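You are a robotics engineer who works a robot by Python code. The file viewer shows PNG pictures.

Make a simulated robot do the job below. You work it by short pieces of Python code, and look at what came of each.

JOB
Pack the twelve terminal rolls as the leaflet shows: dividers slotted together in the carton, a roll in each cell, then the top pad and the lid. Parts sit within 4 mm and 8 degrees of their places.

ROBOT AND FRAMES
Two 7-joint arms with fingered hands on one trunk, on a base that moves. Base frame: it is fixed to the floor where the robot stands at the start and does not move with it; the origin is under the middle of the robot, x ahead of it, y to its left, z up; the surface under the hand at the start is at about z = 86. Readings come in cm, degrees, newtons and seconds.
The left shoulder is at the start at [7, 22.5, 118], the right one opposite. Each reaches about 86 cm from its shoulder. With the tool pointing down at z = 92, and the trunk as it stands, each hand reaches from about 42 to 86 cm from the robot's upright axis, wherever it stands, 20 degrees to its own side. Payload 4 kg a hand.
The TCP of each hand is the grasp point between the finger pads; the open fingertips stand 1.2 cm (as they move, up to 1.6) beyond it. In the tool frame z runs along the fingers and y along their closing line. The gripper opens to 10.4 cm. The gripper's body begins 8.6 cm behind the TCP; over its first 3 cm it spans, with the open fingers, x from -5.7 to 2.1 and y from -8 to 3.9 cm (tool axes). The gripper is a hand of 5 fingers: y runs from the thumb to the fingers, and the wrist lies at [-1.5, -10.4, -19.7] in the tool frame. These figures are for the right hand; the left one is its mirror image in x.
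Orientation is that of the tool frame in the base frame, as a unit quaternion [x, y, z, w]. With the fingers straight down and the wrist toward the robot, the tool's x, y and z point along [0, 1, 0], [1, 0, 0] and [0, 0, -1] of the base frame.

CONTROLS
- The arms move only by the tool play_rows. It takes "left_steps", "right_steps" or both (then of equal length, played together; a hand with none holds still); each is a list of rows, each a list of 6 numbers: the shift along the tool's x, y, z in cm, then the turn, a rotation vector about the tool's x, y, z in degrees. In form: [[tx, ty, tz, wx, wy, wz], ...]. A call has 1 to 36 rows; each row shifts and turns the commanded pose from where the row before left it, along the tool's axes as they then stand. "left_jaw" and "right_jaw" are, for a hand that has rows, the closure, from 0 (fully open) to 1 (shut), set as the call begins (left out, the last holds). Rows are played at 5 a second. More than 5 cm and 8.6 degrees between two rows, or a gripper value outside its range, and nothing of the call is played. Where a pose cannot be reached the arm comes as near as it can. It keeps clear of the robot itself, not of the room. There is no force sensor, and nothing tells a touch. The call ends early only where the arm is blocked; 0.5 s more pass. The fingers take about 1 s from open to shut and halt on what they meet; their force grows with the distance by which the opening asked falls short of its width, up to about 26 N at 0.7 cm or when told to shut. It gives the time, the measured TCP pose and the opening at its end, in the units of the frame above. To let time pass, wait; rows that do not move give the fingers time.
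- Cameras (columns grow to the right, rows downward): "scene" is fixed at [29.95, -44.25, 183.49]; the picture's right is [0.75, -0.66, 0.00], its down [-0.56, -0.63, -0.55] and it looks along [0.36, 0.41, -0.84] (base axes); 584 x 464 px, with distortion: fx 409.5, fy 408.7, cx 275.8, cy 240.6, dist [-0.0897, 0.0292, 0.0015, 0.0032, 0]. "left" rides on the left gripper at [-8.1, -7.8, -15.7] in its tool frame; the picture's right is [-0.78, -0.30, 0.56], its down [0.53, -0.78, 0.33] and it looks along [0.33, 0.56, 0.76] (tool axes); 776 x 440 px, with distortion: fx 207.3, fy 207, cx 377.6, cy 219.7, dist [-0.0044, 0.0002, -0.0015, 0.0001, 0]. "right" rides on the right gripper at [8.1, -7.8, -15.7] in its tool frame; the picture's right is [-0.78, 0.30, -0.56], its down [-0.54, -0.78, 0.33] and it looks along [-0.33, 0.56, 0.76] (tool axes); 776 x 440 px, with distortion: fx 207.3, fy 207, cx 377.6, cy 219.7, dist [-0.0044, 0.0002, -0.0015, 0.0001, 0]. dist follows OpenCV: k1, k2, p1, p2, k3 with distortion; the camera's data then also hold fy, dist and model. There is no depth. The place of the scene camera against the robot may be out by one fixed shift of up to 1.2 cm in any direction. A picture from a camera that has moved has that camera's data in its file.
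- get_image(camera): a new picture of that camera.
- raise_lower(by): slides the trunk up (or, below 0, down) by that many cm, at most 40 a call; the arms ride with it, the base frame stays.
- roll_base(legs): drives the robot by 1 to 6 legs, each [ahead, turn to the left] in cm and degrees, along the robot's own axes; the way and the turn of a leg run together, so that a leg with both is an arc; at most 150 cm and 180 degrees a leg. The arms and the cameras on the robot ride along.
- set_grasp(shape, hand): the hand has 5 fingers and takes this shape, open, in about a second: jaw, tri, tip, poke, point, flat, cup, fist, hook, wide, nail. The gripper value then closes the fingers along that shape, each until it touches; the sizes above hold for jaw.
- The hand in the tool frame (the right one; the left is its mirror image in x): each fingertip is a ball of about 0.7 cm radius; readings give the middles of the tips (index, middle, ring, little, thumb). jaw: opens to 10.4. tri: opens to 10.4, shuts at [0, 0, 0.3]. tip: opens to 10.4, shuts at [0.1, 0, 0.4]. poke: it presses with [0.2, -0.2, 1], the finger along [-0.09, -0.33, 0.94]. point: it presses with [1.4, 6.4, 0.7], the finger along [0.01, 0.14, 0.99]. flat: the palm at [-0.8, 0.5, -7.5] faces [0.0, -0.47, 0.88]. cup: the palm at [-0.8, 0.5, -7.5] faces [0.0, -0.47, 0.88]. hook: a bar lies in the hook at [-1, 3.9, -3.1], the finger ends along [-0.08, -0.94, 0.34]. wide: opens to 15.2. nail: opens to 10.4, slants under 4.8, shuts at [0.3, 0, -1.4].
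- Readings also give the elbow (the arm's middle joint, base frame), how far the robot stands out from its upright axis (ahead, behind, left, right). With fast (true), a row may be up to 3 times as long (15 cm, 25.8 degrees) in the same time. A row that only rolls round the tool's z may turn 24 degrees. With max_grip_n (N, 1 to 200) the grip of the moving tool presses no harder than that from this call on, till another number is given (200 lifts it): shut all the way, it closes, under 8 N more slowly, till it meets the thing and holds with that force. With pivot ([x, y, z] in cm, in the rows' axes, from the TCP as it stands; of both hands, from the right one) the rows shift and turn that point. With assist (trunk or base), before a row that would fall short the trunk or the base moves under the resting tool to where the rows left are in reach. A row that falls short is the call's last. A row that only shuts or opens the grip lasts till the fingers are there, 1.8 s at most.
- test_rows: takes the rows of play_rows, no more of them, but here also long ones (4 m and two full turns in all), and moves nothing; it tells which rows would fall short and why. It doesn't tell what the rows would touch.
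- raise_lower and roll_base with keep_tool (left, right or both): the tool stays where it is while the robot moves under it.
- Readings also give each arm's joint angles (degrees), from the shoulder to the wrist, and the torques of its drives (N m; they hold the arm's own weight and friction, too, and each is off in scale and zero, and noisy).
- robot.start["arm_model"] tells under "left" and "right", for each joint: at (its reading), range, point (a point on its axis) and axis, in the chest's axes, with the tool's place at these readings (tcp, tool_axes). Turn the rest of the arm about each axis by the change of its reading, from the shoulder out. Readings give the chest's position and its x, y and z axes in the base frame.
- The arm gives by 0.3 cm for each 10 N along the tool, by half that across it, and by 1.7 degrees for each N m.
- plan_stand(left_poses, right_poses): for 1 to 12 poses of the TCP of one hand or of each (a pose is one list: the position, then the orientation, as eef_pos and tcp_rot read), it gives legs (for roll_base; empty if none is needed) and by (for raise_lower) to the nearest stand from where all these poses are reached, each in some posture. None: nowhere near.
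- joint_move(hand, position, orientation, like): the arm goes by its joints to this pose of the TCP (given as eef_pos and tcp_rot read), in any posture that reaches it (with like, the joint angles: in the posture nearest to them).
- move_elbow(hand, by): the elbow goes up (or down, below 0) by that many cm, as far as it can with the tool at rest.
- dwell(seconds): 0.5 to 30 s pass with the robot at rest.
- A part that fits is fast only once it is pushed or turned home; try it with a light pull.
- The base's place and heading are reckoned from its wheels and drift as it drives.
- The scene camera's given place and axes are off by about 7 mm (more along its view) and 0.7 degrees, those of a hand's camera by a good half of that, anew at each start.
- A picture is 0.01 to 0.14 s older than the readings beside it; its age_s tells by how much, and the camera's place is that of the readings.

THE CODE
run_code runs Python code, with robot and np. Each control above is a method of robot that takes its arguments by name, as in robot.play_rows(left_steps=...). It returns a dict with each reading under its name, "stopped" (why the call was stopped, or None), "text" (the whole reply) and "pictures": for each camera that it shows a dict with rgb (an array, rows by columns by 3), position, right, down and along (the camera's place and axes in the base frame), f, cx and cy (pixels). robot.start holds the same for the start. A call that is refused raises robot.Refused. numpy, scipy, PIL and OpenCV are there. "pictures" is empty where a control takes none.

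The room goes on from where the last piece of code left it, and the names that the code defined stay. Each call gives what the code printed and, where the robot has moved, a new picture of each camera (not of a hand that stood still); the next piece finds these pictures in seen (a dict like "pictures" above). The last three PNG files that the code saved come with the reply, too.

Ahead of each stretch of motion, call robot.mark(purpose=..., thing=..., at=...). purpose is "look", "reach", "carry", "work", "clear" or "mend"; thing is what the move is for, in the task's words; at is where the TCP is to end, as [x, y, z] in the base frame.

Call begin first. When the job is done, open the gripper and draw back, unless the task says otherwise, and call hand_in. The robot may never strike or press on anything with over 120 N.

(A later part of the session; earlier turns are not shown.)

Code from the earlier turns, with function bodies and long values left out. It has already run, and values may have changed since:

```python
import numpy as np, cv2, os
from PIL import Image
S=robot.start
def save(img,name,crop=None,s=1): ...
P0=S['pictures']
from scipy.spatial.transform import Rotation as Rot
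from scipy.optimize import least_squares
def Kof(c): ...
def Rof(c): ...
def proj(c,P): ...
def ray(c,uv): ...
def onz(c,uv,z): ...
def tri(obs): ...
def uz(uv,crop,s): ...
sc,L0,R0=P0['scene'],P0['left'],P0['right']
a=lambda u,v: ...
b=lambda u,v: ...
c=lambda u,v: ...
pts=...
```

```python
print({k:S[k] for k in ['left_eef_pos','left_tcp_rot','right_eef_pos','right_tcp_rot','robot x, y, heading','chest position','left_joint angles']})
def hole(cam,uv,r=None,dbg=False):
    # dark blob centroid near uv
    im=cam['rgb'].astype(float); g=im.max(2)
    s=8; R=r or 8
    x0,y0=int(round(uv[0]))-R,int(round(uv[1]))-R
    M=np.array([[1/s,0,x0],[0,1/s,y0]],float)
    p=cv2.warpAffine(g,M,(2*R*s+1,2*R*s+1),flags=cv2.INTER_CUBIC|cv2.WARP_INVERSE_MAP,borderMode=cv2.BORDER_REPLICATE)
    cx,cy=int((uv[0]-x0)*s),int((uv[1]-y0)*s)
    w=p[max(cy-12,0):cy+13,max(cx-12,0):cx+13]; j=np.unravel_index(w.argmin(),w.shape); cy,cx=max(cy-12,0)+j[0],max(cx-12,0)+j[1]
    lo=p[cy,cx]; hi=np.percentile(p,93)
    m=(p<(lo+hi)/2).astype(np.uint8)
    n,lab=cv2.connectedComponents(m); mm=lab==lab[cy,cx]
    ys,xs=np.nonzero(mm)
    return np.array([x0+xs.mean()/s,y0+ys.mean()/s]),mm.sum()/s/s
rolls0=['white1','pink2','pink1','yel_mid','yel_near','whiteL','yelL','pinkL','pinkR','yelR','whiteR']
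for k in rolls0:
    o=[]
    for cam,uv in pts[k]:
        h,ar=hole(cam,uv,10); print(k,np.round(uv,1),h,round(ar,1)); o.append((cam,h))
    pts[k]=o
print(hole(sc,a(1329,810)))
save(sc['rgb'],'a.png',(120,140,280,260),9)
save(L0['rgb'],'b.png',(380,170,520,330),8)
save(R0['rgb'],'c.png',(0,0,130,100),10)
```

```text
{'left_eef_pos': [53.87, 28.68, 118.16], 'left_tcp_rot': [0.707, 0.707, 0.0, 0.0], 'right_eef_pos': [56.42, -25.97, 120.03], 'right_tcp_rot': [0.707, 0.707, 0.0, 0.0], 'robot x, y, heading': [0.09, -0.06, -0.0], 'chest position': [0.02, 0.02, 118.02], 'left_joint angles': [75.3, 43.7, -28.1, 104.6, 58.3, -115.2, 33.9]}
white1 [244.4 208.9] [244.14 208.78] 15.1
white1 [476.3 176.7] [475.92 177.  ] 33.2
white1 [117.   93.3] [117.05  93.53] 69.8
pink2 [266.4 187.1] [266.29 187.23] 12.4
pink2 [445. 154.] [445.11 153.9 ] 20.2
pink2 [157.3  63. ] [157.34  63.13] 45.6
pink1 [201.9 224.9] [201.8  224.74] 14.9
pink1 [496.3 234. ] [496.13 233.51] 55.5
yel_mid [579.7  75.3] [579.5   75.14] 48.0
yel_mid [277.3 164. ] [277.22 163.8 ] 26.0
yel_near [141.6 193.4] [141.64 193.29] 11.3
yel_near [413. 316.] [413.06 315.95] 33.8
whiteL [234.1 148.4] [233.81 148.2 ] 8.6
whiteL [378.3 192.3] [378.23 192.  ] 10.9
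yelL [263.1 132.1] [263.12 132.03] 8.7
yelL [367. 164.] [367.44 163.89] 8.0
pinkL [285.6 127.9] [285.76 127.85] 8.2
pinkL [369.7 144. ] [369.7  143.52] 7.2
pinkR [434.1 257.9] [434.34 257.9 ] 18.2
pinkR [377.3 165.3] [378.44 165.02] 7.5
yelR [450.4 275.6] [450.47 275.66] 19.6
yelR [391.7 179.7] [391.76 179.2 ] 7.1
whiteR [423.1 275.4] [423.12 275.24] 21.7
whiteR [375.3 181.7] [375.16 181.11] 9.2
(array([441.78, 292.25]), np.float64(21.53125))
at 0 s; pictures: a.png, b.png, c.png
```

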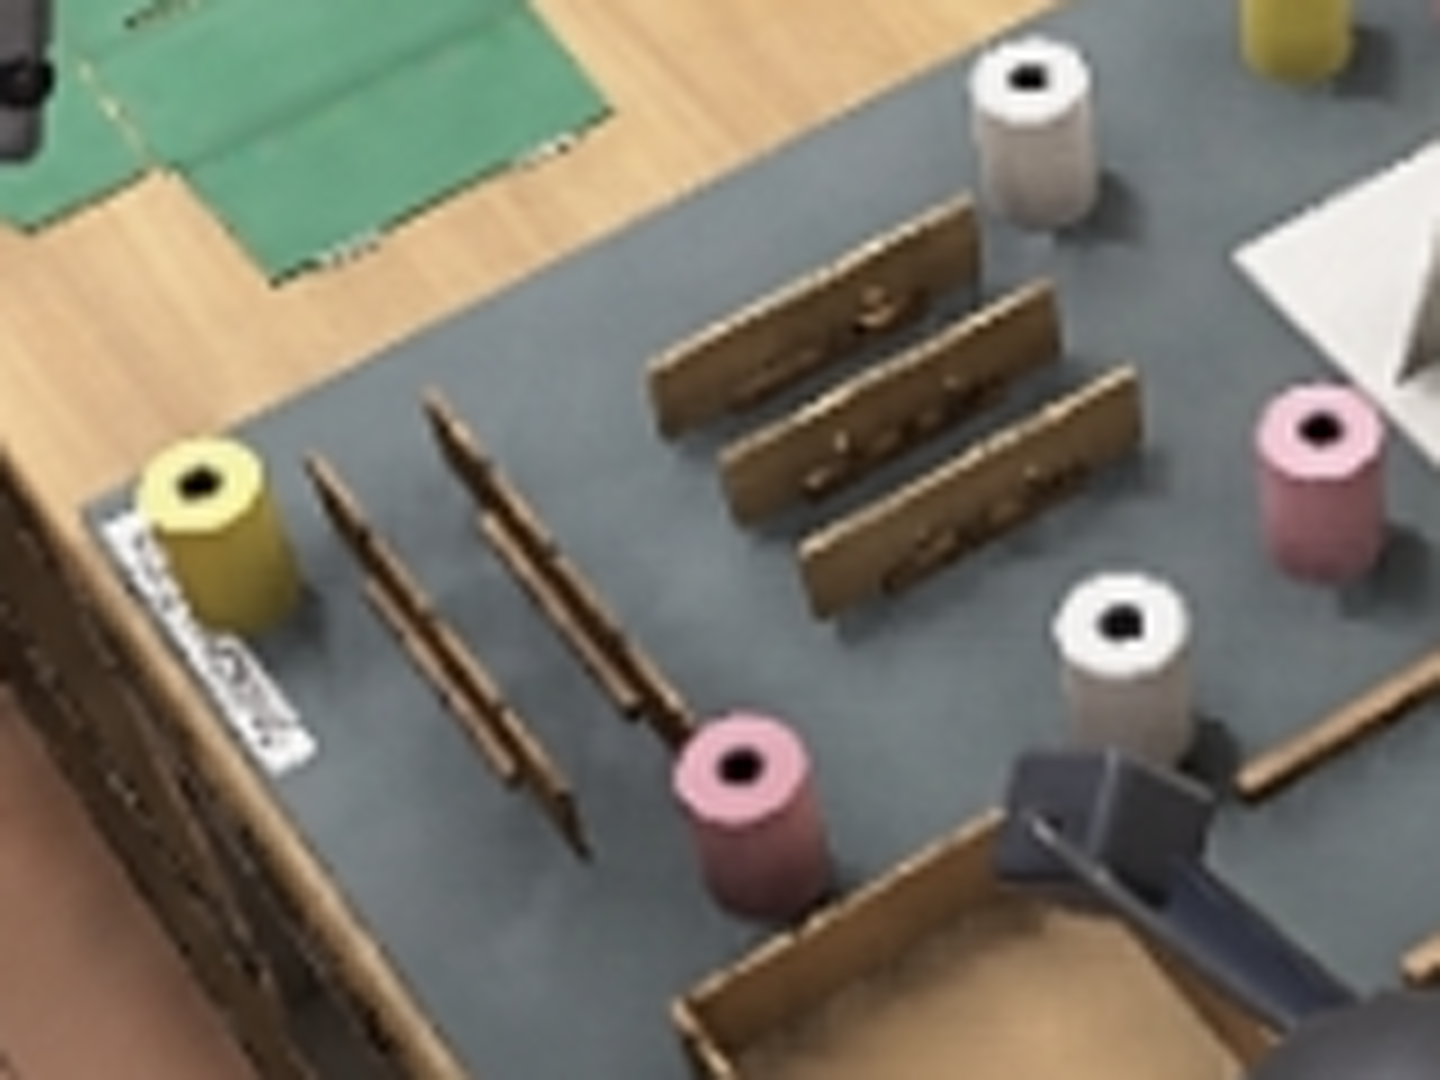

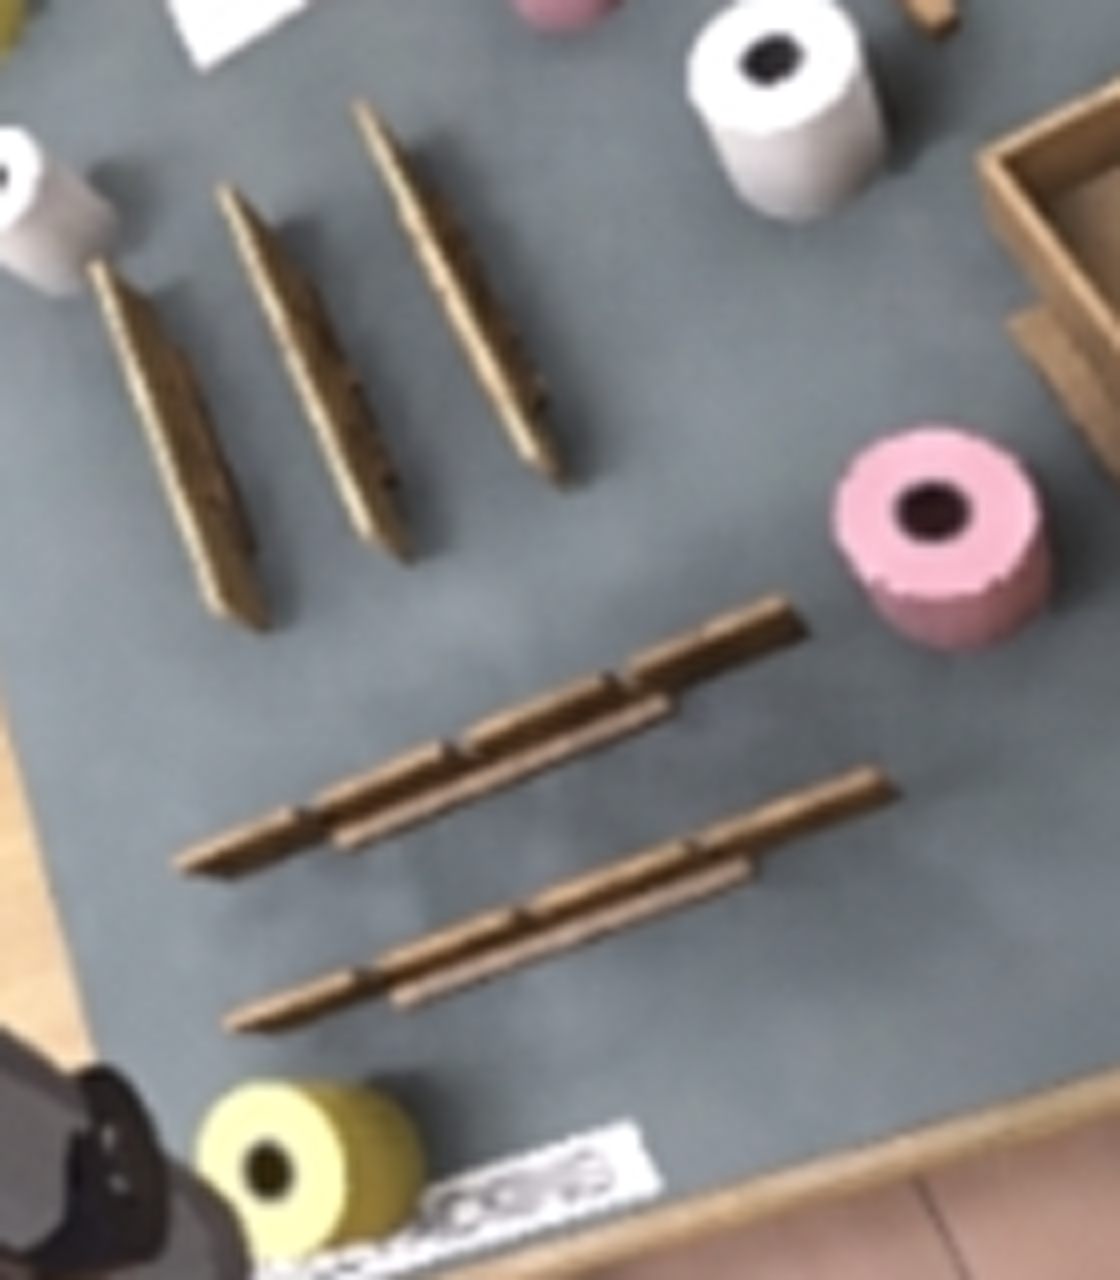

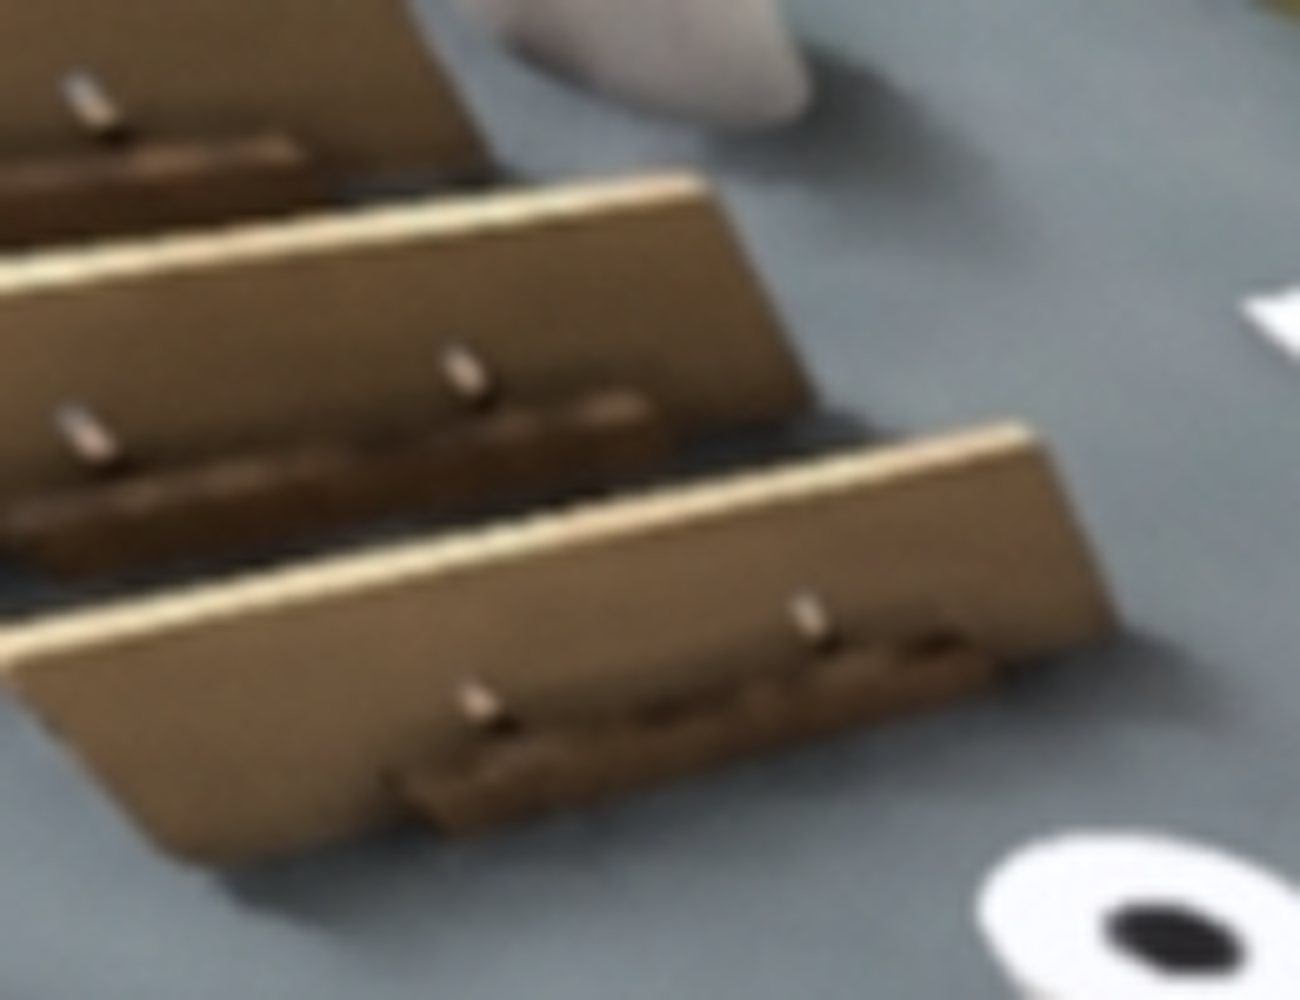

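```python
def adj(cam,p):
    # p: shift (camera axes) and turn (camera axes, deg)
    R=Rof(cam); c2=dict(cam)
    c2['position']=np.array(cam['position'])+np.array(p[:3])@R
    R2=Rot.from_rotvec(np.radians(p[3:6])).as_matrix().T@R
    c2['right'],c2['down'],c2['along']=R2
    return c2
sc['name']='scene';L0['name']='left';R0['name']='right'
names=list(pts)
X0=np.array([tri(pts[k])[0] for k in names])
def res(v):
    cal={'scene':v[0:6],'left':v[6:12],'right':v[12:18]}
    zr,zt=v[18:20]; X=v[20:].reshape(-1,3)
    cams={n:adj(c_,cal[n]) for n,c_ in [('scene',sc),('left',L0),('right',R0)]}
    r=[v[0:3]/0.9,v[3:6]/0.5,v[6:9]/0.3,v[9:12]/0.3,v[12:15]/0.3,v[15:18]/0.3,[(zr-zt-5.7)/0.1]]
    for k,x in zip(names,X):
        sg=0.25 if k in rolls0 else 0.8
        for cam,uv in pts[k]: r.append((proj(cams[cam['name']],x)[0]-uv)/sg)
        if k in rolls0: r.append([(x[2]-zr)/0.02])
        if k.startswith('pad') or k.startswith('stand_base'): r.append([(x[2]-zt-0.25)/0.1])
    return np.concatenate(r)
v0=np.r_[np.zeros(18),92,86.3,X0.ravel()]
sol=least_squares(res,v0,loss='soft_l1'); v=sol.x
print(v[:20],sol.cost)
for k,x in zip(names,v[20:].reshape(-1,3)): print(k,x)
CAL={'scene':v[0:6],'left':v[6:12],'right':v[12:18]}
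J=sol.jac; C=np.linalg.inv(J.T@J); print(np.sqrt(np.diag(C))[:26])
scA,LA,RA=adj(sc,CAL['scene']),adj(L0,CAL['left']),adj(R0,CAL['right'])
zt=v[19]
print('table corners',onz(scA,[a(78,428),a(680,120),a(1440,790),a(835,1310)],zt),onz(RA,[c(912,1140),c(0,735)],zt),onz(LA,[b(245,1005),b(1338,675)],zt))
print('base edge',onz(RA,[c(330,1035),c(500,1150)],25),onz(scA,[(130,382),(208,440)],25))
```

```text
[ 0.29 -0.36  0.15  0.25  0.06 -0.03 -0.04 -0.05  0.08 -0.21  0.5   0.05 -0.01  0.14 -0.08 -0.    0.56 -0.32 93.18 87.48] 8.151849988124603
white1 [70.41 14.11 93.17]
pink2 [80.19 15.97 93.18]
pink1 [58.28 17.52 93.18]
yel_mid [ 76.64 -10.09  93.18]
yel_near [51.69 38.42 93.18]
whiteL [83.08 34.93 93.18]
yelL [94.79 34.52 93.18]
pinkL [101.61  31.14  93.18]
pinkR [ 97.2  -31.02  93.18]
yelR [ 96.01 -36.96  93.18]
whiteR [ 90.84 -32.2   93.18]
cart_FL [65.65 11.69 91.66]
cart_FR [64.29 -6.5  91.53]
cart_NR [50.68 -5.55 91.34]
cart_NL [52.12 12.9  90.91]
stand_baseL [86.13 27.66 87.74]
stand_baseR [ 83.1  -13.77  87.74]
stand_topL [ 90.28  27.47 113.59]
stand_topR [ 86.82 -14.09 113.89]
stand_botR [101.38 -15.31  88.  ]
pad_FL [ 64.19 -17.63  87.71]
pad_NL [ 51.81 -14.78  87.7 ]
pad_FR [ 60.38 -34.37  87.74]
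lid_FL [ 84.7  -16.46  93.09]
lid_NL [ 70.45 -15.3   92.85]
lid_NR [ 69.08 -34.    93.07]
[0.51 0.44 0.66 0.21 0.28 0.21 0.27 0.27 0.25 0.24 0.23 0.2  0.26 0.28 0.24 0.22 0.26 0.23 0.49 0.51 0.38 0.29 0.49 0.45 0.32 0.49]
table corners [[ 49.43  45.11  87.48]
 [107.37  40.51  87.48]
 [101.14 -42.05  87.48]
 [ 48.39 -38.18  87.48]] [[ 42.37 -37.36  87.48]
 [ 46.11   8.42  87.48]] [[49.22 42.88 87.48]
 [44.74 -8.98 87.48]]
base edge [[ 28.64   3.66  25.  ]
 [ 23.15 -16.73  25.  ]] [[ 14.47  22.28  25.  ]
 [ 24.98 -13.91  25.  ]]
at 0 s; pictures: none, as the robot has not moved
```

```python
AM=S['arm_model']
def rotm(ax,ang):
    ax=np.asarray(ax,float); ax=ax/np.linalg.norm(ax); K=np.array([[0,-ax[2],ax[1]],[ax[2],0,-ax[0]],[-ax[1],ax[0],0]])
    return np.eye(3)+np.sin(ang)*K+(1-np.cos(ang))*K@K
def fk(h,q,full=False):
    m=AM[h]; R=np.eye(3); t=np.zeros(3); Ps=[];As=[]
    for i in range(7):
        p=np.array(m['point'][i]); Ps.append(R@p+t); As.append(R@np.array(m['axis'][i]))
        Ri=rotm(m['axis'][i],np.radians(q[i]-m['at'][i]))
        t=R@(p-Ri@p)+t; R=R@Ri
    P=R@np.array(m['tcp'])+t; Rt=R@np.array(m['tool_axes']).T
    return (P,Rt,np.array(Ps),np.array(As)) if full else (P,Rt)
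def ik(h,P,R,q0,mar=3,it=60):
    rg=np.array(AM[h]['range']); lo=rg[:,0]+mar; hi=rg[:,1]-mar
    q=np.clip(np.array(q0,float),lo,hi)
    for _ in range(it):
        p,r,Ps,As=fk(h,q,True)
        e=np.r_[P-p,20*Rot.from_matrix(R@r.T).as_rotvec()]
        if np.linalg.norm(e)<0.02: break
        J=np.vstack([np.cross(As,p-Ps).T,20*As.T]); act=np.ones(7,bool)
        for k in range(3):
            Ja=J*act; dq=np.degrees(Ja.T@np.linalg.solve(Ja@Ja.T+1.0*np.eye(6),e))
            bad=((q<=lo+1e-6)&(dq<0))|((q>=hi-1e-6)&(dq>0))
            if not bad.any(): break
            act&=~bad
        q=np.clip(q+dq*min(1,20/max(abs(dq).max(),1e-9)),lo,hi)
    return q,np.linalg.norm(e)
Rdown=np.array([[0,1,0],[1,0,0],[0,0,-1.]]).T
def RY(yaw,lean=0,side=0):
    # yaw about the vertical (left +); lean: fingers tip forward (along tool y); side: turn about tool y
    return rotm([0,0,1],np.radians(yaw))@Rdown@rotm([1,0,0],np.radians(-lean))@rotm([0,1,0],np.radians(side))
print(RY(0,20))
qL0=np.array(AM['left']['at']);qR0=np.array(AM['right']['at'])
def margin(h,q):
    rg=np.array(AM[h]['range']); return np.minimum(q-rg[:,0],rg[:,1]-q).min()
import time
t0=time.time()
for bx in [0,7,13]:
  for cz in [108,118,128,138]:
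    out=[]
    for nm,P,yaws in [('long',[55,30,91],[0]),('short',[73,28,91],[-90]),('cartL',[56,3,91],[-5]),('cartS',[58,3,91],[-95]),('cartS2',[58,-1.5,91],[-95]),('yn',[52,38,92],[0]),('cartRoll',[53.5,-3,92],[-50])]:
        for yw in yaws:
            q,e=ik('left',np.array(P)-[bx,0,cz],RY(yw),qL0)
            out.append(f"{nm}:{e:.1f}/{margin('left',q):.0f}")
    print(bx,cz,out)
print(time.time()-t0)
```

```text
[[ 0.    0.94  0.34]
 [ 1.    0.    0.  ]
 [ 0.    0.34 -0.94]]
0 108 ['long:0.0/23', 'short:4.2/17', 'cartL:0.0/12', 'cartS:0.0/21', 'cartS2:0.0/23', 'yn:0.0/29', 'cartRoll:0.0/25']
0 118 ['long:0.0/32', 'short:4.1/24', 'cartL:0.0/22', 'cartS:0.0/29', 'cartS2:0.0/31', 'yn:0.0/32', 'cartRoll:0.0/36']
0 128 ['long:0.0/39', 'short:6.3/3', 'cartL:0.0/34', 'cartS:0.0/37', 'cartS2:0.0/32', 'yn:0.0/38', 'cartRoll:0.0/40']
0 138 ['long:0.0/52', 'short:9.0/3', 'cartL:0.0/38', 'cartS:0.0/31', 'cartS2:0.0/26', 'yn:0.0/50', 'cartRoll:0.0/38']
7 108 ['long:0.0/17', 'short:0.0/11', 'cartL:0.0/5', 'cartS:0.0/20', 'cartS2:0.0/22', 'yn:0.0/18', 'cartRoll:0.0/20']
7 118 ['long:0.0/18', 'short:0.0/19', 'cartL:0.0/14', 'cartS:0.0/28', 'cartS2:0.0/30', 'yn:0.0/19', 'cartRoll:0.0/30']
7 128 ['long:0.0/26', 'short:0.6/3', 'cartL:0.0/27', 'cartS:0.0/38', 'cartS2:0.0/39', 'yn:0.0/26', 'cartRoll:0.0/37']
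7 138 ['long:0.0/39', 'short:3.8/3', 'cartL:0.0/42', 'cartS:0.0/41', 'cartS2:0.0/36', 'yn:0.0/38', 'cartRoll:0.0/43']
13 108 ['long:0.0/5', 'short:0.0/10', 'cartL:0.0/4', 'cartS:0.0/19', 'cartS2:0.0/21', 'yn:0.0/8', 'cartRoll:0.0/15']
13 118 ['long:0.0/7', 'short:0.0/18', 'cartL:0.0/7', 'cartS:0.0/28', 'cartS2:0.0/30', 'yn:0.0/9', 'cartRoll:0.0/19']
13 128 ['long:0.0/15', 'short:0.0/27', 'cartL:0.0/21', 'cartS:0.0/38', 'cartS2:0.0/40', 'yn:0.0/16', 'cartRoll:0.0/26']
13 138 ['long:0.0/29', 'short:0.0/27', 'cartL:0.0/37', 'cartS:0.0/47', 'cartS2:0.0/42', 'yn:0.0/29', 'cartRoll:0.0/38']
0.9937927722930908
at 0 s; pictures: none, as the robot has not moved
```

```python
def Rq(q): return Rot.from_quat(q).as_matrix()
# nominal mounts from the start pictures
MNT={}
for h,cam in [('left',L0),('right',R0)]:
    Rt=Rq(S[h+'_tcp_rot']); MNT[h]=((np.array(cam['position'])-S[h+'_eef_pos'])@Rt, Rof(cam)@Rt)
    print(h,MNT[h])
MNT['left']=(np.array([-8.1,-7.8,-15.7]),MNT['left'][1]);MNT['right']=(np.array([8.1,-7.8,-15.7]),MNT['right'][1])
def camat(h,P,R):
    c_=dict(L0 if h=='left' else R0); c_['position']=P+R@MNT[h][0]; c_['right'],c_['down'],c_['along']=MNT[h][1]@R.T; return c_
maskL=np.zeros((440,776),np.uint8)
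cv2.fillPoly(maskL,[np.array([(0,300),(110,275),(180,280),(270,195),(315,180),(375,200),(372,228),(345,250),(372,285),(412,320),(412,342),(370,335),(300,300),(255,370),(245,440),(0,440)])],1)
dL=cv2.distanceTransform(1-np.pad(maskL,1,constant_values=1),cv2.DIST_L2,5)[1:-1,1:-1]-cv2.distanceTransform(maskL,cv2.DIST_L2,5)
TLp=np.array([90.3,27.5,113.7]);TRp=np.array([86.8,-14.1,113.8]);BRp=np.array([101.4,-15.3,88]);BLp=BRp+TLp-TRp
eu=(TRp-TLp)/np.linalg.norm(TRp-TLp); ev=(BRp-TRp)/np.linalg.norm(BRp-TRp); nrm=np.cross(eu,ev); nrm*=np.sign(nrm[0])
G=np.array([TLp+(TRp-TLp)*u+(BRp-TRp)*w for u in np.linspace(.03,.97,5) for w in np.linspace(.05,.95,4)])
from scipy.ndimage import map_coordinates
def paneldist(X):
    d=X-TLp; u=np.clip(d@eu,0,41.7); w=np.clip(d@ev,0,29.7)
    return np.linalg.norm(d-np.outer(u,eu)-np.outer(w,ev),axis=1)
def viewcost(x,base,h='left',rep=False):
    q=x[:7]; cz=x[7]; Rb=rotm([0,0,1],np.radians(base[2])); o=np.array([base[0],base[1],cz])
    P,R,Ps,_=fk(h,q,True); P=Rb@P+o; R=Rb@R; Ps=Ps@Rb.T+o
    c_=camat(h,P,R); z=(G-c_['position'])@c_['along']
    if z.min()<2: return 1e3-z.min()
    uv=proj(c_,G); Ju=(proj(c_,G+eu*.1)-uv)*10; Jv=(proj(c_,G+ev*.1)-uv)*10
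    sv=np.linalg.svd(np.stack([Ju,Jv],2),compute_uv=False)[:,1]
    uc=np.clip(uv,[0,0],[775,439]); d=map_coordinates(dL,[uc[:,1],uc[:,0]],order=1)-np.linalg.norm(uv-uc,axis=1)
    pen=(np.maximum(0,6-d)/20).sum()
    fore=np.array([Ps[3]+(Ps[5]-Ps[3])*s for s in np.linspace(0,1,6)])
    hand=P+np.array([[2,7,0],[-2,7,0],[5,7,-1],[0,-7,1],[0,0,-10],[5,0,-10],[-8,-8,-15]])@R.T
    cl=min(paneldist(fore).min()-6,paneldist(hand).min()-1)
    pen+=max(0,5-cl)+max(0,8-margin(h,q))*0.3+max(0,cz-144)+max(0,110-cz)+max(0,20-q[3])*.3
    pen+=np.maximum(0,2-(c_['position']-TLp)@nrm)
    if rep: print('q',q,'cz',round(cz,1),'P',P,'cam',c_['position'],'res',sv.min().round(2),sv.mean().round(2),sv.max().round(2),'clear',round(cl,1),'pen',round(pen,2)); return P,R,c_
    return -np.log(sv).mean()*3+pen
from scipy.optimize import minimize
rng=np.random.default_rng(0)
rg=np.array(AM['left']['range'])
best={}
t0=time.time()
for base in [(13,0,0),(12.5,-3.5,-32)]:
    cand=[]
    for i in range(2500):
        x=np.r_[rng.uniform(70,110),rng.uniform(-10,45),rng.uniform(-100,100),rng.uniform(15,35),rng.uniform(rg[4:,0],rg[4:,1]),rng.uniform(120,140)]
        cand.append((viewcost(x,base),x))
    cand.sort(key=lambda t:t[0]); out=[]
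    for f_,x in cand[:4]:
        r=minimize(viewcost,x,args=(base,),method='Nelder-Mead',options=dict(maxfev=1500,adaptive=True,initial_simplex=np.vstack([x,x+np.eye(8)*8])))
        out.append((r.fun,r.x))
    out.sort(key=lambda t:t[0]); best[base]=out
    for f_,x in out: print(base,round(f_,2),end=' '); viewcost(x,base,rep=True)
print(time.time()-t0)
```

```text
left (array([ -8.19,  -7.73, -15.91]), array([[-0.78, -0.3 ,  0.56],
       [ 0.53, -0.78,  0.33],
       [ 0.33,  0.56,  0.76]]))
right (array([  7.93,  -7.91, -15.71]), array([[-0.78,  0.3 , -0.56],
       [-0.53, -0.78,  0.33],
       [-0.33,  0.56,  0.76]]))
(13, 0, 0) -4.58 q [  97.13    4.51 -112.82   33.49  -65.28  106.99  -57.92] cz 143.8 P [ 74.94  11.02 123.27] cam [ 88.56  12.74 136.86] res 3.09 4.81 7.29 clear 14.7 pen 0.0
(13, 0, 0) -4.45 q [  85.66    3.3   -70.52   20.02   70.42 -107.     90.63] cz 139.0 P [ 78.49  13.75 116.05] cam [ 91.08  13.66 130.7 ] res 2.48 4.79 8.43 clear 8.0 pen 0.0
(13, 0, 0) -3.49 q [  89.45    3.69  -78.67   25.74  -92.31   98.37 -106.61] cz 128.5 P [ 78.93   7.17 109.35] cam [ 89.21   6.32 125.67] res 1.42 3.82 9.02 clear 5.0 pen 0.0
(13, 0, 0) -2.79 q [ 85.99  -5.46 -39.17  20.    19.93 -45.54  30.35] cz 144.0 P [ 99.37   7.31 133.76] cam [ 86.6    0.1  146.33] res 1.12 2.93 6.71 clear 16.2 pen 0.0
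(12.5, -3.5, -32) -4.31 q [107.29  17.21  87.07  20.44 -78.01 -60.98 -78.58] cz 144.0 P [105.47   5.6  144.12] cam [ 88.26   2.93 152.45] res 2.07 4.8 10.53 clear 31.6 pen 0.0
(12.5, -3.5, -32) -3.57 q [  73.86   42.43  -26.65   51.24 -153.73   72.8  -155.81] cz 142.1 P [103.31   6.64 133.15] cam [ 93.02  -1.21 147.48] res 1.45 3.78 8.48 clear 17.9 pen 0.0
(12.5, -3.5, -32) -3.33 q [  81.27   25.97  -11.22   20.     10.69  -71.76 -127.65] cz 140.2 P [105.87   5.72 123.57] cam [ 90.55  10.01 134.52] res 1.17 3.82 10.18 clear 13.6 pen 0.0
(12.5, -3.5, -32) -3.19 q [  85.59   18.34    8.64   20.    -35.81  -75.67 -137.59] cz 133.7 P [105.85   8.87 125.44] cam [ 90.02   8.25 136.49] res 1.25 3.54 8.91 clear 14.1 pen 0.0
19.08427906036377
at 0 s; pictures: none, as the robot has not moved
```

```python
t0=time.time()
for base,q2 in [((13.5,0,-4),8),((13,-3,-28),30)]:
    cand=[]
    for q5 in range(-40,161,25):
        for q6 in [-107,-85,-60,-30]:
            for q7 in range(-160,161,20):
                for q1,cz in [(90,130),(88,141)]:
                    x=np.array([q1,q2+5,-45,22,q5,q6,q7,cz],float); cand.append((viewcost(x,base),x))
    cand.sort(key=lambda t:t[0]); out=[]
    for f_,x in cand[:6]:
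        for rep in range(2):
            r=minimize(viewcost,x,args=(base,),method='Nelder-Mead',options=dict(maxfev=900,adaptive=True,initial_simplex=np.vstack([x,x+np.eye(8)*6]))); x=r.x
        out.append((r.fun,r.x))
    out.sort(key=lambda t:t[0]); best[base]=out
    for f_,x in out: print(base,round(f_,2),end=' '); viewcost(x,base,rep=True)
print(time.time()-t0)
ims=[]
for base in [(13.5,0,-4),(13,-3,-28)]:
    row=[]
    for f_,x in best[base][:2]:
        P,R,c_=viewcost(x,base,rep=True); print(R)
        im=np.full((440,776,3),200,np.uint8); im[maskL>0]=60
        uv=proj(c_,[TLp,TRp,BRp,BLp]); cv2.polylines(im,[uv.astype(np.int32)],True,(255,0,0),2)
        for u in proj(c_,G): cv2.circle(im,tuple(u.astype(int)),2,(0,0,255),-1)
        row.append(im)
    ims.append(np.hstack(row))
Image.fromarray(np.vstack(ims)).save('a.png')
```

```text
(13.5, 0, -4) -4.89 q [  84.74    6.41  -81.24   20.01   78.34 -106.98   92.88] cz 144.0 P [ 78.95  13.21 118.33] cam [ 92.4   12.21 132.15] res 2.92 5.44 9.01 clear 7.6 pen 0.0
(13.5, 0, -4) -4.84 q [  98.92   11.75 -116.75   26.98  116.65 -106.95   95.73] cz 138.1 P [ 78.38  15.86 120.18] cam [ 92.17  16.1  133.69] res 3.2 5.28 8.18 clear 9.0 pen 0.0
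(13.5, 0, -4) -4.83 q [  82.21    5.81  -70.31   20.     68.35 -107.     93.91] cz 144.0 P [ 79.25  12.58 117.42] cam [ 92.49  12.12 131.47] res 2.89 5.35 8.85 clear 7.3 pen 0.0
(13.5, 0, -4) -4.73 q [  79.58    9.    -65.51   26.1    64.58 -107.     92.55] cz 143.9 P [ 79.11  13.22 116.54] cam [ 92.08  12.45 130.82] res 2.7 5.23 8.94 clear 7.3 pen 0.0
(13.5, 0, -4) -4.66 q [  84.95   10.1   -85.31   33.61   82.64 -106.98  105.59] cz 143.9 P [ 77.85  11.1  118.19] cam [ 90.92   9.85 132.35] res 2.57 5.08 9.0 clear 8.6 pen 0.0
(13.5, 0, -4) -3.38 q [  76.56    4.7   -41.72   24.29   75.94 -106.5    48.54] cz 144.0 P [ 74.88   1.53 123.19] cam [ 87.56   3.8  137.58] res 1.68 3.33 6.02 clear 8.8 pen 0.0
(13, -3, -28) -4.57 q [  84.43   30.82  -64.31   20.02   45.66 -107.     64.57] cz 144.0 P [ 88.91  12.31 121.62] cam [ 99.61   3.55 135.11] res 2.11 5.12 12.46 clear 5.1 pen 0.0
(13, -3, -28) -4.48 q [  81.59   28.7   -55.14   21.52   92.37 -107.     61.77] cz 144.0 P [ 82.78  -7.65 126.1 ] cam [ 96.75  -4.79 139.11] res 2.78 4.63 7.17 clear 5.0 pen 0.0
(13, -3, -28) -4.35 q [  82.96   32.61  -49.69   20.45   37.5  -107.02   64.38] cz 144.0 P [ 89.6   13.05 122.12] cam [100.29   6.33 136.73] res 2.17 4.62 9.45 clear 5.0 pen 0.01
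(13, -3, -28) -4.29 q [  90.82   32.56  -85.53   26.4    94.94 -107.    115.1 ] cz 144.0 P [ 87.58   0.05 124.57] cam [100.11   4.29 138.63] res 2.79 4.32 6.26 clear 5.0 pen 0.0
(13, -3, -28) -4.14 q [  86.02   30.63  -58.34   20.01   74.7  -107.     95.82] cz 144.0 P [ 88.67  -0.32 124.96] cam [101.07   3.98 139.13] res 2.57 4.11 6.1 clear 5.0 pen 0.0
(13, -3, -28) -4.09 q [  83.88   30.25  -48.19   21.24   66.02 -107.     99.35] cz 144.0 P [ 89.39  -0.48 124.71] cam [101.29   4.65 139.03] res 2.45 4.08 6.27 clear 5.0 pen 0.0
29.610028982162476
q [  84.74    6.41  -81.24   20.01   78.34 -106.98   92.88] cz 144.0 P [ 78.95  13.21 118.33] cam [ 92.4   12.21 132.15] res 2.92 5.44 9.01 clear 7.6 pen 0.0
[[-0.92  0.02 -0.39]
 [ 0.22  0.85 -0.47]
 [ 0.32 -0.52 -0.79]]
q [  98.92   11.75 -116.75   26.98  116.65 -106.95   95.73] cz 138.1 P [ 78.38  15.86 120.18] cam [ 92.17  16.1  133.69] res 3.2 5.28 8.18 clear 9.0 pen 0.0
[[-0.92 -0.05 -0.38]
 [ 0.17  0.84 -0.52]
 [ 0.34 -0.55 -0.77]]
q [  84.43   30.82  -64.31   20.02   45.66 -107.     64.57] cz 144.0 P [ 88.91  12.31 121.62] cam [ 99.61   3.55 135.11] res 2.11 5.12 12.46 clear 5.1 pen 0.0
[[-0.77  0.41 -0.49]
 [ 0.53  0.84 -0.13]
 [ 0.35 -0.36 -0.86]]
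q [  81.59   28.7   -55.14   21.52   92.37 -107.     61.77] cz 144.0 P [ 82.78  -7.65 126.1 ] cam [ 96.75  -4.79 139.11] res 2.78 4.63 7.17 clear 5.0 pen 0.0
[[-0.64  0.3  -0.71]
 [ 0.76  0.12 -0.64]
 [-0.11 -0.95 -0.3 ]]
at 0 s; pictures: a.png
```

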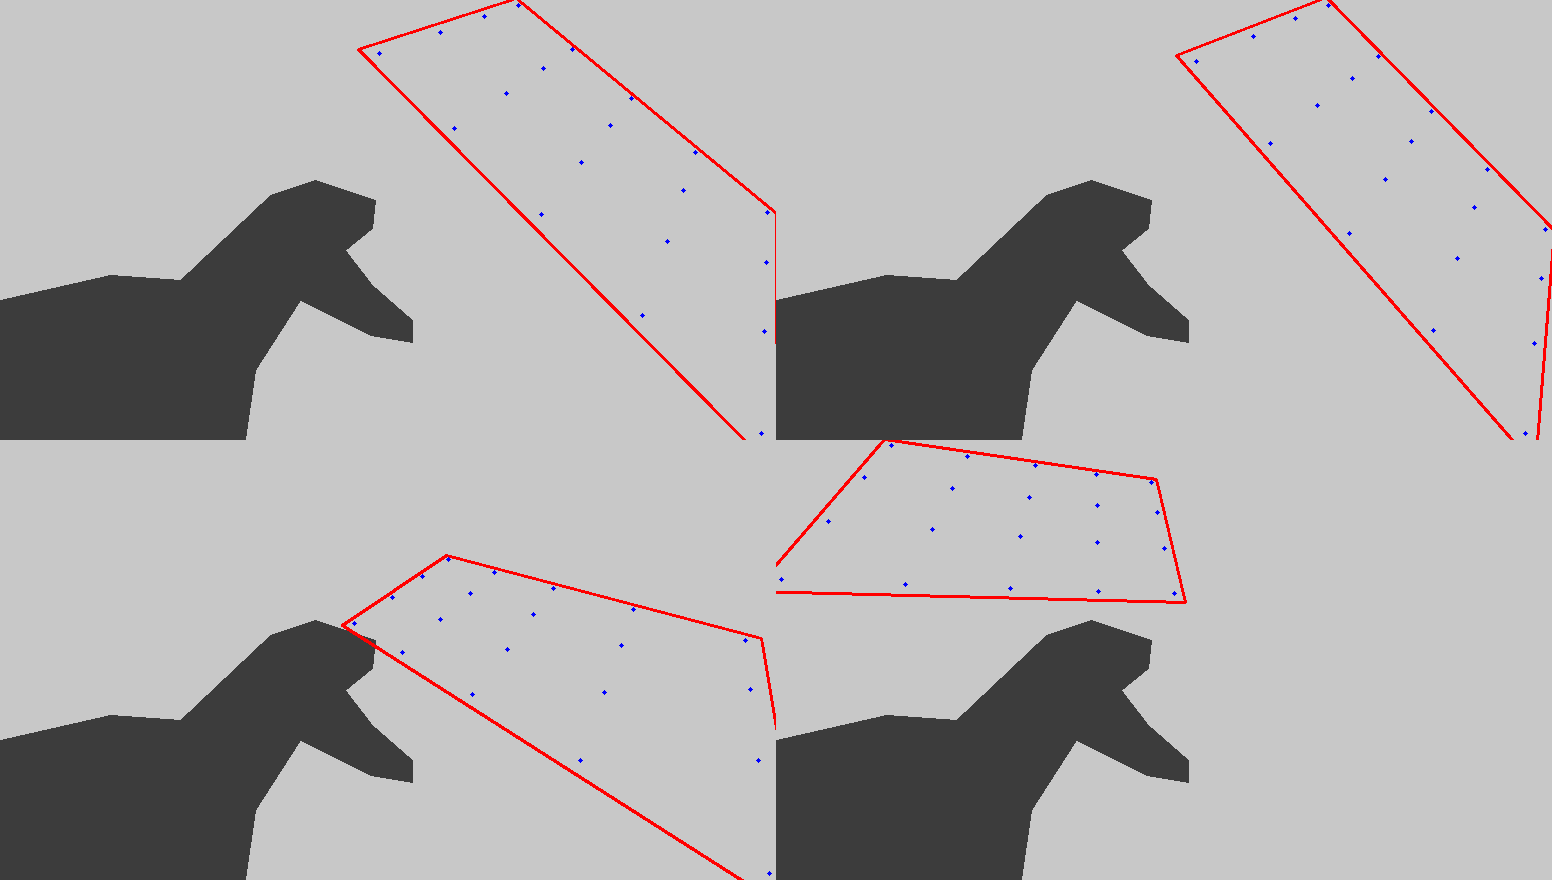

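```python
from scipy.spatial.transform import Slerp
ST={}; CMD={}; LOG=[]
def upd(r):
    for k,v_ in r.items():
        if k not in('pictures','text'): ST[k]=v_
    return r
upd(S)
def pose(h): return np.array(ST[h+'_eef_pos'],float),Rq(ST[h+'_tcp_rot'])
def sync(h=None):
    for hh in ([h] if h else ['left','right']): CMD[hh]=pose(hh)
sync()
def rows_of(P,R,poses):
    out=[]
    for P2,R2 in poses:
        out.append([float(x) for x in np.r_[R.T@(P2-P),np.degrees(Rot.from_matrix(R.T@R2).as_rotvec())]]); P,R=P2,R2
    return out
def plan(start,wps,vmax=4.6,wmax=8.2,acc=0.4):
    """wps: (P,R,blend cm,speed cm/row). Rounded corners, eased; returns the poses of each row."""
    pts_=[start]+[(np.array(w[0],float),w[1]) for w in wps]
    n=len(wps); bl=[0]+[w[2] if len(w)>2 else 0 for w in wps]; sp=[w[3] if len(w)>3 else vmax for w in wps]
    Ls=[max(np.linalg.norm(pts_[i+1][0]-pts_[i][0]),np.degrees(Rot.from_matrix(pts_[i][1].T@pts_[i+1][1]).magnitude())*vmax/wmax,1e-6) for i in range(n)]
    def mix(A,B,s): return A[0]+(B[0]-A[0])*s, A[1]@Rot.from_rotvec(Rot.from_matrix(A[1].T@B[1]).as_rotvec()*s).as_matrix()
    bb=[0]+[min(bl[i],Ls[i-1]*.5 if i>1 else Ls[i-1]*.8,Ls[i]*.5 if i<n-1 else Ls[i]*.8) for i in range(1,n)]+[0]
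    D=[pts_[0]];V=[sp[0]]
    for i in range(n):
        s0=bb[i]/Ls[i]; s1=1-bb[i+1]/Ls[i]
        for s in np.linspace(s0,s1,25)[1:]: D.append(mix(pts_[i],pts_[i+1],s)); V.append(sp[i])
        if i<n-1 and bb[i+1]>0:
            A=mix(pts_[i],pts_[i+1],s1); B=pts_[i+1]; Cc=mix(B,pts_[i+2],bb[i+1]/Ls[i+1])
            for s in np.linspace(0,1,17)[1:]: D.append(mix(mix(A,B,s),mix(B,Cc,s),s)); V.append(sp[i]+(sp[i+1]-sp[i])*s)
    dp=np.array([np.linalg.norm(D[i+1][0]-D[i][0]) for i in range(len(D)-1)])
    da=np.array([np.degrees(Rot.from_matrix(D[i][1].T@D[i+1][1]).magnitude()) for i in range(len(D)-1)])
    ds=np.maximum(np.maximum(dp,da*vmax/wmax),1e-9); vv=np.minimum(np.array(V,float),vmax); A_=acc*vmax
    vv[0]=min(vv[0],0.8); vv[-1]=min(vv[-1],0.4)
    for i in range(len(ds)): vv[i+1]=min(vv[i+1],np.sqrt(vv[i]**2+2*A_*ds[i]))
    for i in range(len(ds)-1,-1,-1): vv[i]=min(vv[i],np.sqrt(vv[i+1]**2+2*A_*ds[i]))
    T=np.r_[0,np.cumsum(ds/((vv[1:]+vv[:-1])/2))]; N=max(1,int(np.ceil(T[-1]-1e-6)))
    out=[]
    for t in np.linspace(0,T[-1],N+1)[1:]:
        i=min(np.searchsorted(T,t,side='right')-1,len(ds)-1); out.append(mix(D[i],D[i+1],min(1,(t-T[i])/(T[i+1]-T[i]))))
    return out
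def chest():
    return np.array(ST['chest position'],float),np.array(ST['chest axes'],float).T
def simik(h,poses,dz=0,q=None):
    o,Rc=chest(); q=np.array(ST[h+'_joint angles'],float) if q is None else q; worst=0;mm=99
    for P,R in poses:
        q,e=ik(h,Rc.T@(P-o-[0,0,dz]),Rc.T@R,q,mar=1); worst=max(worst,e); mm=min(mm,margin(h,q))
    return q,round(worst,2),round(mm,1)
def show(h):
    P,R=pose(h); Pc,Rc=CMD[h]
    print(h,'t',ST['t'],'P',P,'dP',P-Pc,'dR',np.degrees(Rot.from_matrix(R@Rc.T).as_rotvec()),'w',ST[h+'_gripper_width'],'q',ST[h+'_joint angles'],'cz',ST['chest position'][2])
def play(left=None,right=None,quiet=False,**kw):
    tr={h:list(p) for h,p in [('left',left),('right',right)] if p is not None}
    N=max(len(p) for p in tr.values())
    for h in tr: tr[h]+= [tr[h][-1] if tr[h] else CMD[h]]*(N-len(tr[h]))
    for i in range(0,N,36):
        args={h+'_steps':rows_of(*CMD[h],p[i:i+36]) for h,p in tr.items()}
        r=upd(robot.play_rows(**args,**kw))
        for h,p in tr.items(): CMD[h]=p[i:i+36][-1]
        if r['stopped']:
            print('STOPPED',r['stopped']); print(r['text']); 
            for h in tr: show(h); sync(h)
            raise RuntimeError('stopped')
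    if not quiet:
        for h in tr: show(h)
    return r
def test(h,poses):
    r=robot.test_rows(**{h+'_steps':rows_of(*CMD[h],poses[:36])}); return r['text']
SHOTS={}
def snap(name,cams=('left','right','scene')):
    for cn in cams:
        r=robot.get_image(camera=cn); c_=r['pictures'][cn]; c_['name']=cn
        if cn!='scene': c_['tool']=pose(cn)
        SHOTS[name+'_'+cn[0]]=c_
    return r
for k,c_ in [('0_s',sc),('0_l',L0),('0_r',R0)]: SHOTS[k]=c_
robot.mark(purpose='look',thing='leaflet',at=[79,13,118.5])
r=upd(robot.raise_lower(by=24)); print(r['text']); sync()
snap('1',('left','right'))
r=upd(robot.roll_base(legs=[[13.3,0]])); print(r['text']); sync()
snap('2')
```

```text
t: 3.4
left_eef_pos: [53.98, 28.73, 142.16]
left_tcp_rot: [0.707, 0.707, -0.001, 0.0]
left_gripper_width: 10.38
left_shape: jaw
left_fingertips: [[-0.62, 5.77, 0.31], [1.07, 5.96, 0.38], [2.82, 6.0, 0.0], [4.25, 5.65, -1.88], [-0.01, -5.95, 0.2]]
left_joint angles: [75.7, 43.8, -28.4, 104.4, 58.5, -115.1, 33.9]
left_joint torques: [13.81, 1.86, 4.39, 0.68, -0.41, 0.67, -0.02]
left_elbow: [31.19, 44.74, 137.27]
right_eef_pos: [56.51, -26.25, 143.86]
right_tcp_rot: [0.707, 0.707, -0.001, -0.001]
right_gripper_width: 10.34
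right_shape: jaw
right_fingertips: [[0.64, 5.82, 0.34], [-1.06, 5.92, 0.43], [-2.79, 5.96, -0.04], [-4.2, 5.77, -1.9], [0.01, -5.92, 0.22]]
right_joint angles: [93.8, 48.6, -54.5, 98.0, -110.1, 101.7, -139.3]
right_joint torques: [16.81, -1.73, 5.91, -0.44, -0.41, -0.52, -0.09]
right_elbow: [29.93, -45.82, 144.6]
trunk travel left (down, up): [-91.5, 2.5]
robot x, y, heading: [0.09, -0.06, -0.0]
stands out: [64.1, 27.0, 52.7, 54.2]
chest position: [0.13, -0.0, 141.87]
chest axes: [[1.0, 0.0, -0.0005], [0.0, 1.0, 0.0], [0.0005, 0.0, 1.0]]
t: 5.2
left_eef_pos: [67.36, 28.6, 142.21]
left_tcp_rot: [0.707, 0.707, -0.002, -0.001]
left_gripper_width: 10.38
left_shape: jaw
left_fingertips: [[-0.62, 5.77, 0.31], [1.07, 5.96, 0.38], [2.82, 6.0, 0.0], [4.25, 5.65, -1.88], [-0.01, -5.95, 0.2]]
left_joint angles: [75.7, 43.8, -28.4, 104.4, 58.5, -115.1, 33.9]
left_joint torques: [14.08, 1.97, 4.35, 0.68, -0.36, 0.67, -0.06]
left_elbow: [44.02, 44.53, 137.44]
right_eef_pos: [69.82, -26.34, 143.66]
right_tcp_rot: [0.708, 0.706, -0.001, -0.001]
right_gripper_width: 10.37
right_shape: jaw
right_fingertips: [[0.64, 5.82, 0.34], [-1.06, 5.92, 0.43], [-2.79, 5.96, -0.04], [-4.2, 5.77, -1.9], [0.01, -5.92, 0.22]]
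right_joint angles: [93.9, 48.5, -54.5, 98.0, -110.1, 101.7, -139.3]
right_joint torques: [16.33, -2.06, 5.65, -0.84, -0.43, -0.52, -0.11]
right_elbow: [43.09, -46.25, 144.51]
trunk travel left (down, up): [-91.3, 2.7]
robot x, y, heading: [13.09, -0.14, -0.1]
stands out: [64.4, 27.0, 52.7, 54.1]
chest position: [13.29, -0.12, 141.74]
chest axes: [[1.0, -0.0015, -0.0028], [0.0015, 1.0, 0.0], [0.0028, 0.0, 1.0]]
at 5 s; pictures: scene, right, left
```

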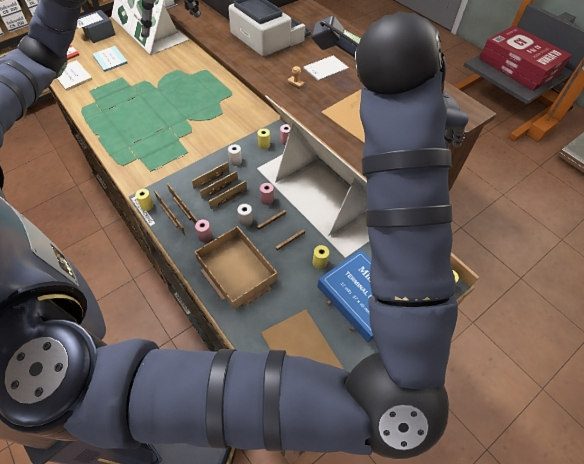

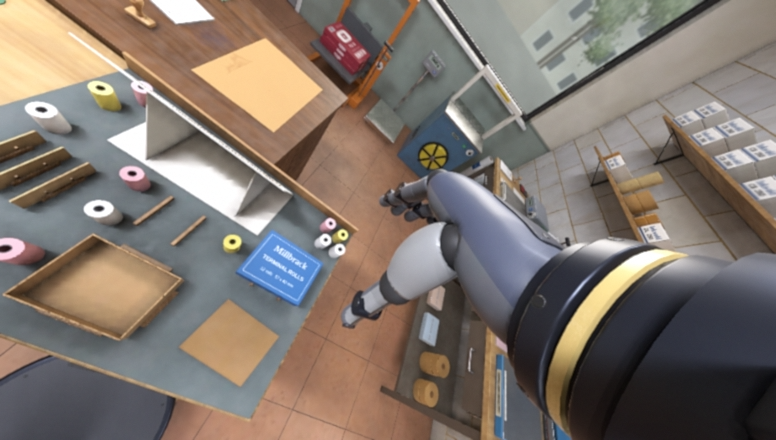

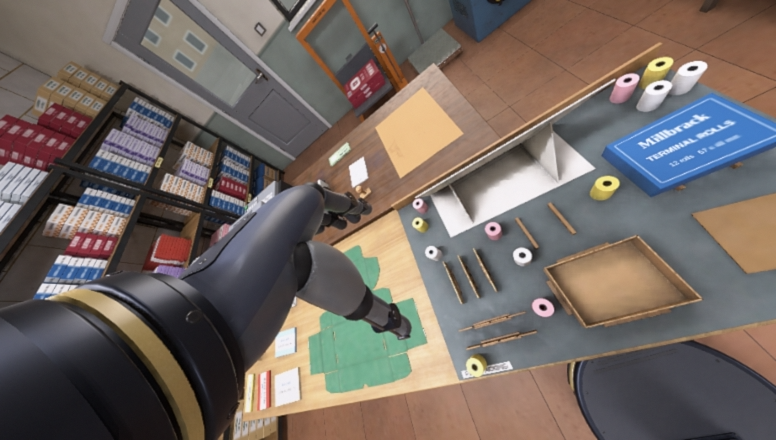

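```python
base=(13.25,-0.1,0)
f7=lambda q: viewcost(np.r_[q,141.8],base)+0.002*abs(q[2]+60)
x=np.array([86,8,-75,22,72,-107,93.])
for rep in range(3):
    r=minimize(f7,x,method='Nelder-Mead',options=dict(maxfev=1200,adaptive=True,initial_simplex=np.vstack([x,x+np.eye(7)*4]))); x=r.x
Pl,Rl,cl_=viewcost(np.r_[x,141.8],base,rep=True); qlook=x
print(proj(cl_,[TLp,TRp,BRp,BLp]))
tr=plan(CMD['left'],[(Pl,Rl)]); print(len(tr),simik('left',tr))
print(test('left',tr))
for P,R in tr:
    hand=P+np.array([[2,7,0],[-2,7,0],[5,7,-1],[0,-7,1],[0,0,-10],[5,0,-10],[-8,-8,-15]])@R.T
    print(P,paneldist(hand).min().round(1))
```

```text
q [  86.36    3.99  -79.82   20.     78.64 -107.     92.37] cz 141.8 P [ 78.06  14.53 118.09] cam [ 91.15  14.34 132.28] res 2.69 4.93 8.22 clear 8.6 pen 0.0
[[372.92  42.9 ]
 [786.84 472.33]
 [763.88 217.15]
 [523.41  -2.19]]
13 (array([  84.18,    4.02,  -66.44,   21.28,   65.43, -109.61,   92.21]), np.float64(0.01), np.float64(1.0))
every row is in reach
left fingertips at the last pose, as now bent (base frame): [[78.3, 19.1, 114.6], [76.7, 19.4, 114.9], [75.3, 20.1, 115.7], [74.5, 21.1, 117.8], [77.6, 9.5, 121.3]]
[ 67.75  28.09 141.34] 31.4
[ 68.46  27.15 139.72] 29.3
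[ 69.42  25.9  137.57] 26.6
[ 70.38  24.63 135.39] 23.8
[ 71.35  23.35 133.21] 21.2
[ 72.32  22.08 131.03] 18.7
[ 73.28  20.81 128.85] 16.3
[ 74.25  19.54 126.67] 14.2
[ 75.22  18.27 124.49] 12.3
[ 76.18  17.   122.31] 10.9
[ 77.12  15.76 120.2 ] 9.9
[ 77.72  14.98 118.85] 9.6
[ 78.06  14.53 118.09] 9.6
at 5 s; pictures: scene
```

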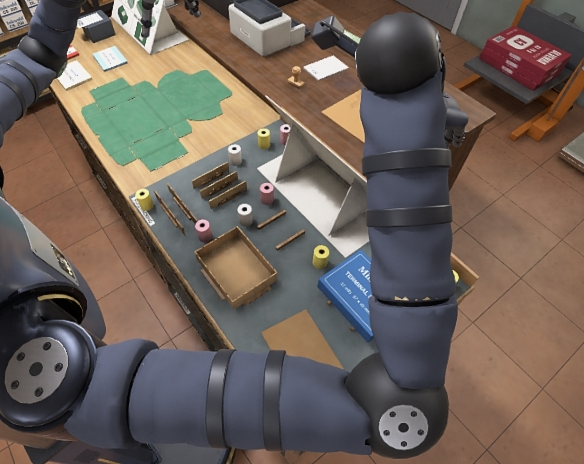

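```python
robot.mark(purpose='look',thing='leaflet',at=[float(x) for x in Pl])
r=play(left=tr)
snap('3',('left','scene'))
c3=SHOTS['3_l']
save(c3['rgb'],'a.png',(340,0,776,440),3)
```

```text
left t 8.4 P [ 77.84  14.35 118.14] dP [-0.22 -0.18  0.05] dR [-0.01 -0.   -0.15] w 10.38 q [86.2, 5.2, -78.8, 22.6, 78.2, -107.5, 93.8] cz 141.62
at 8 s; pictures: scene, right, left, a.png
```

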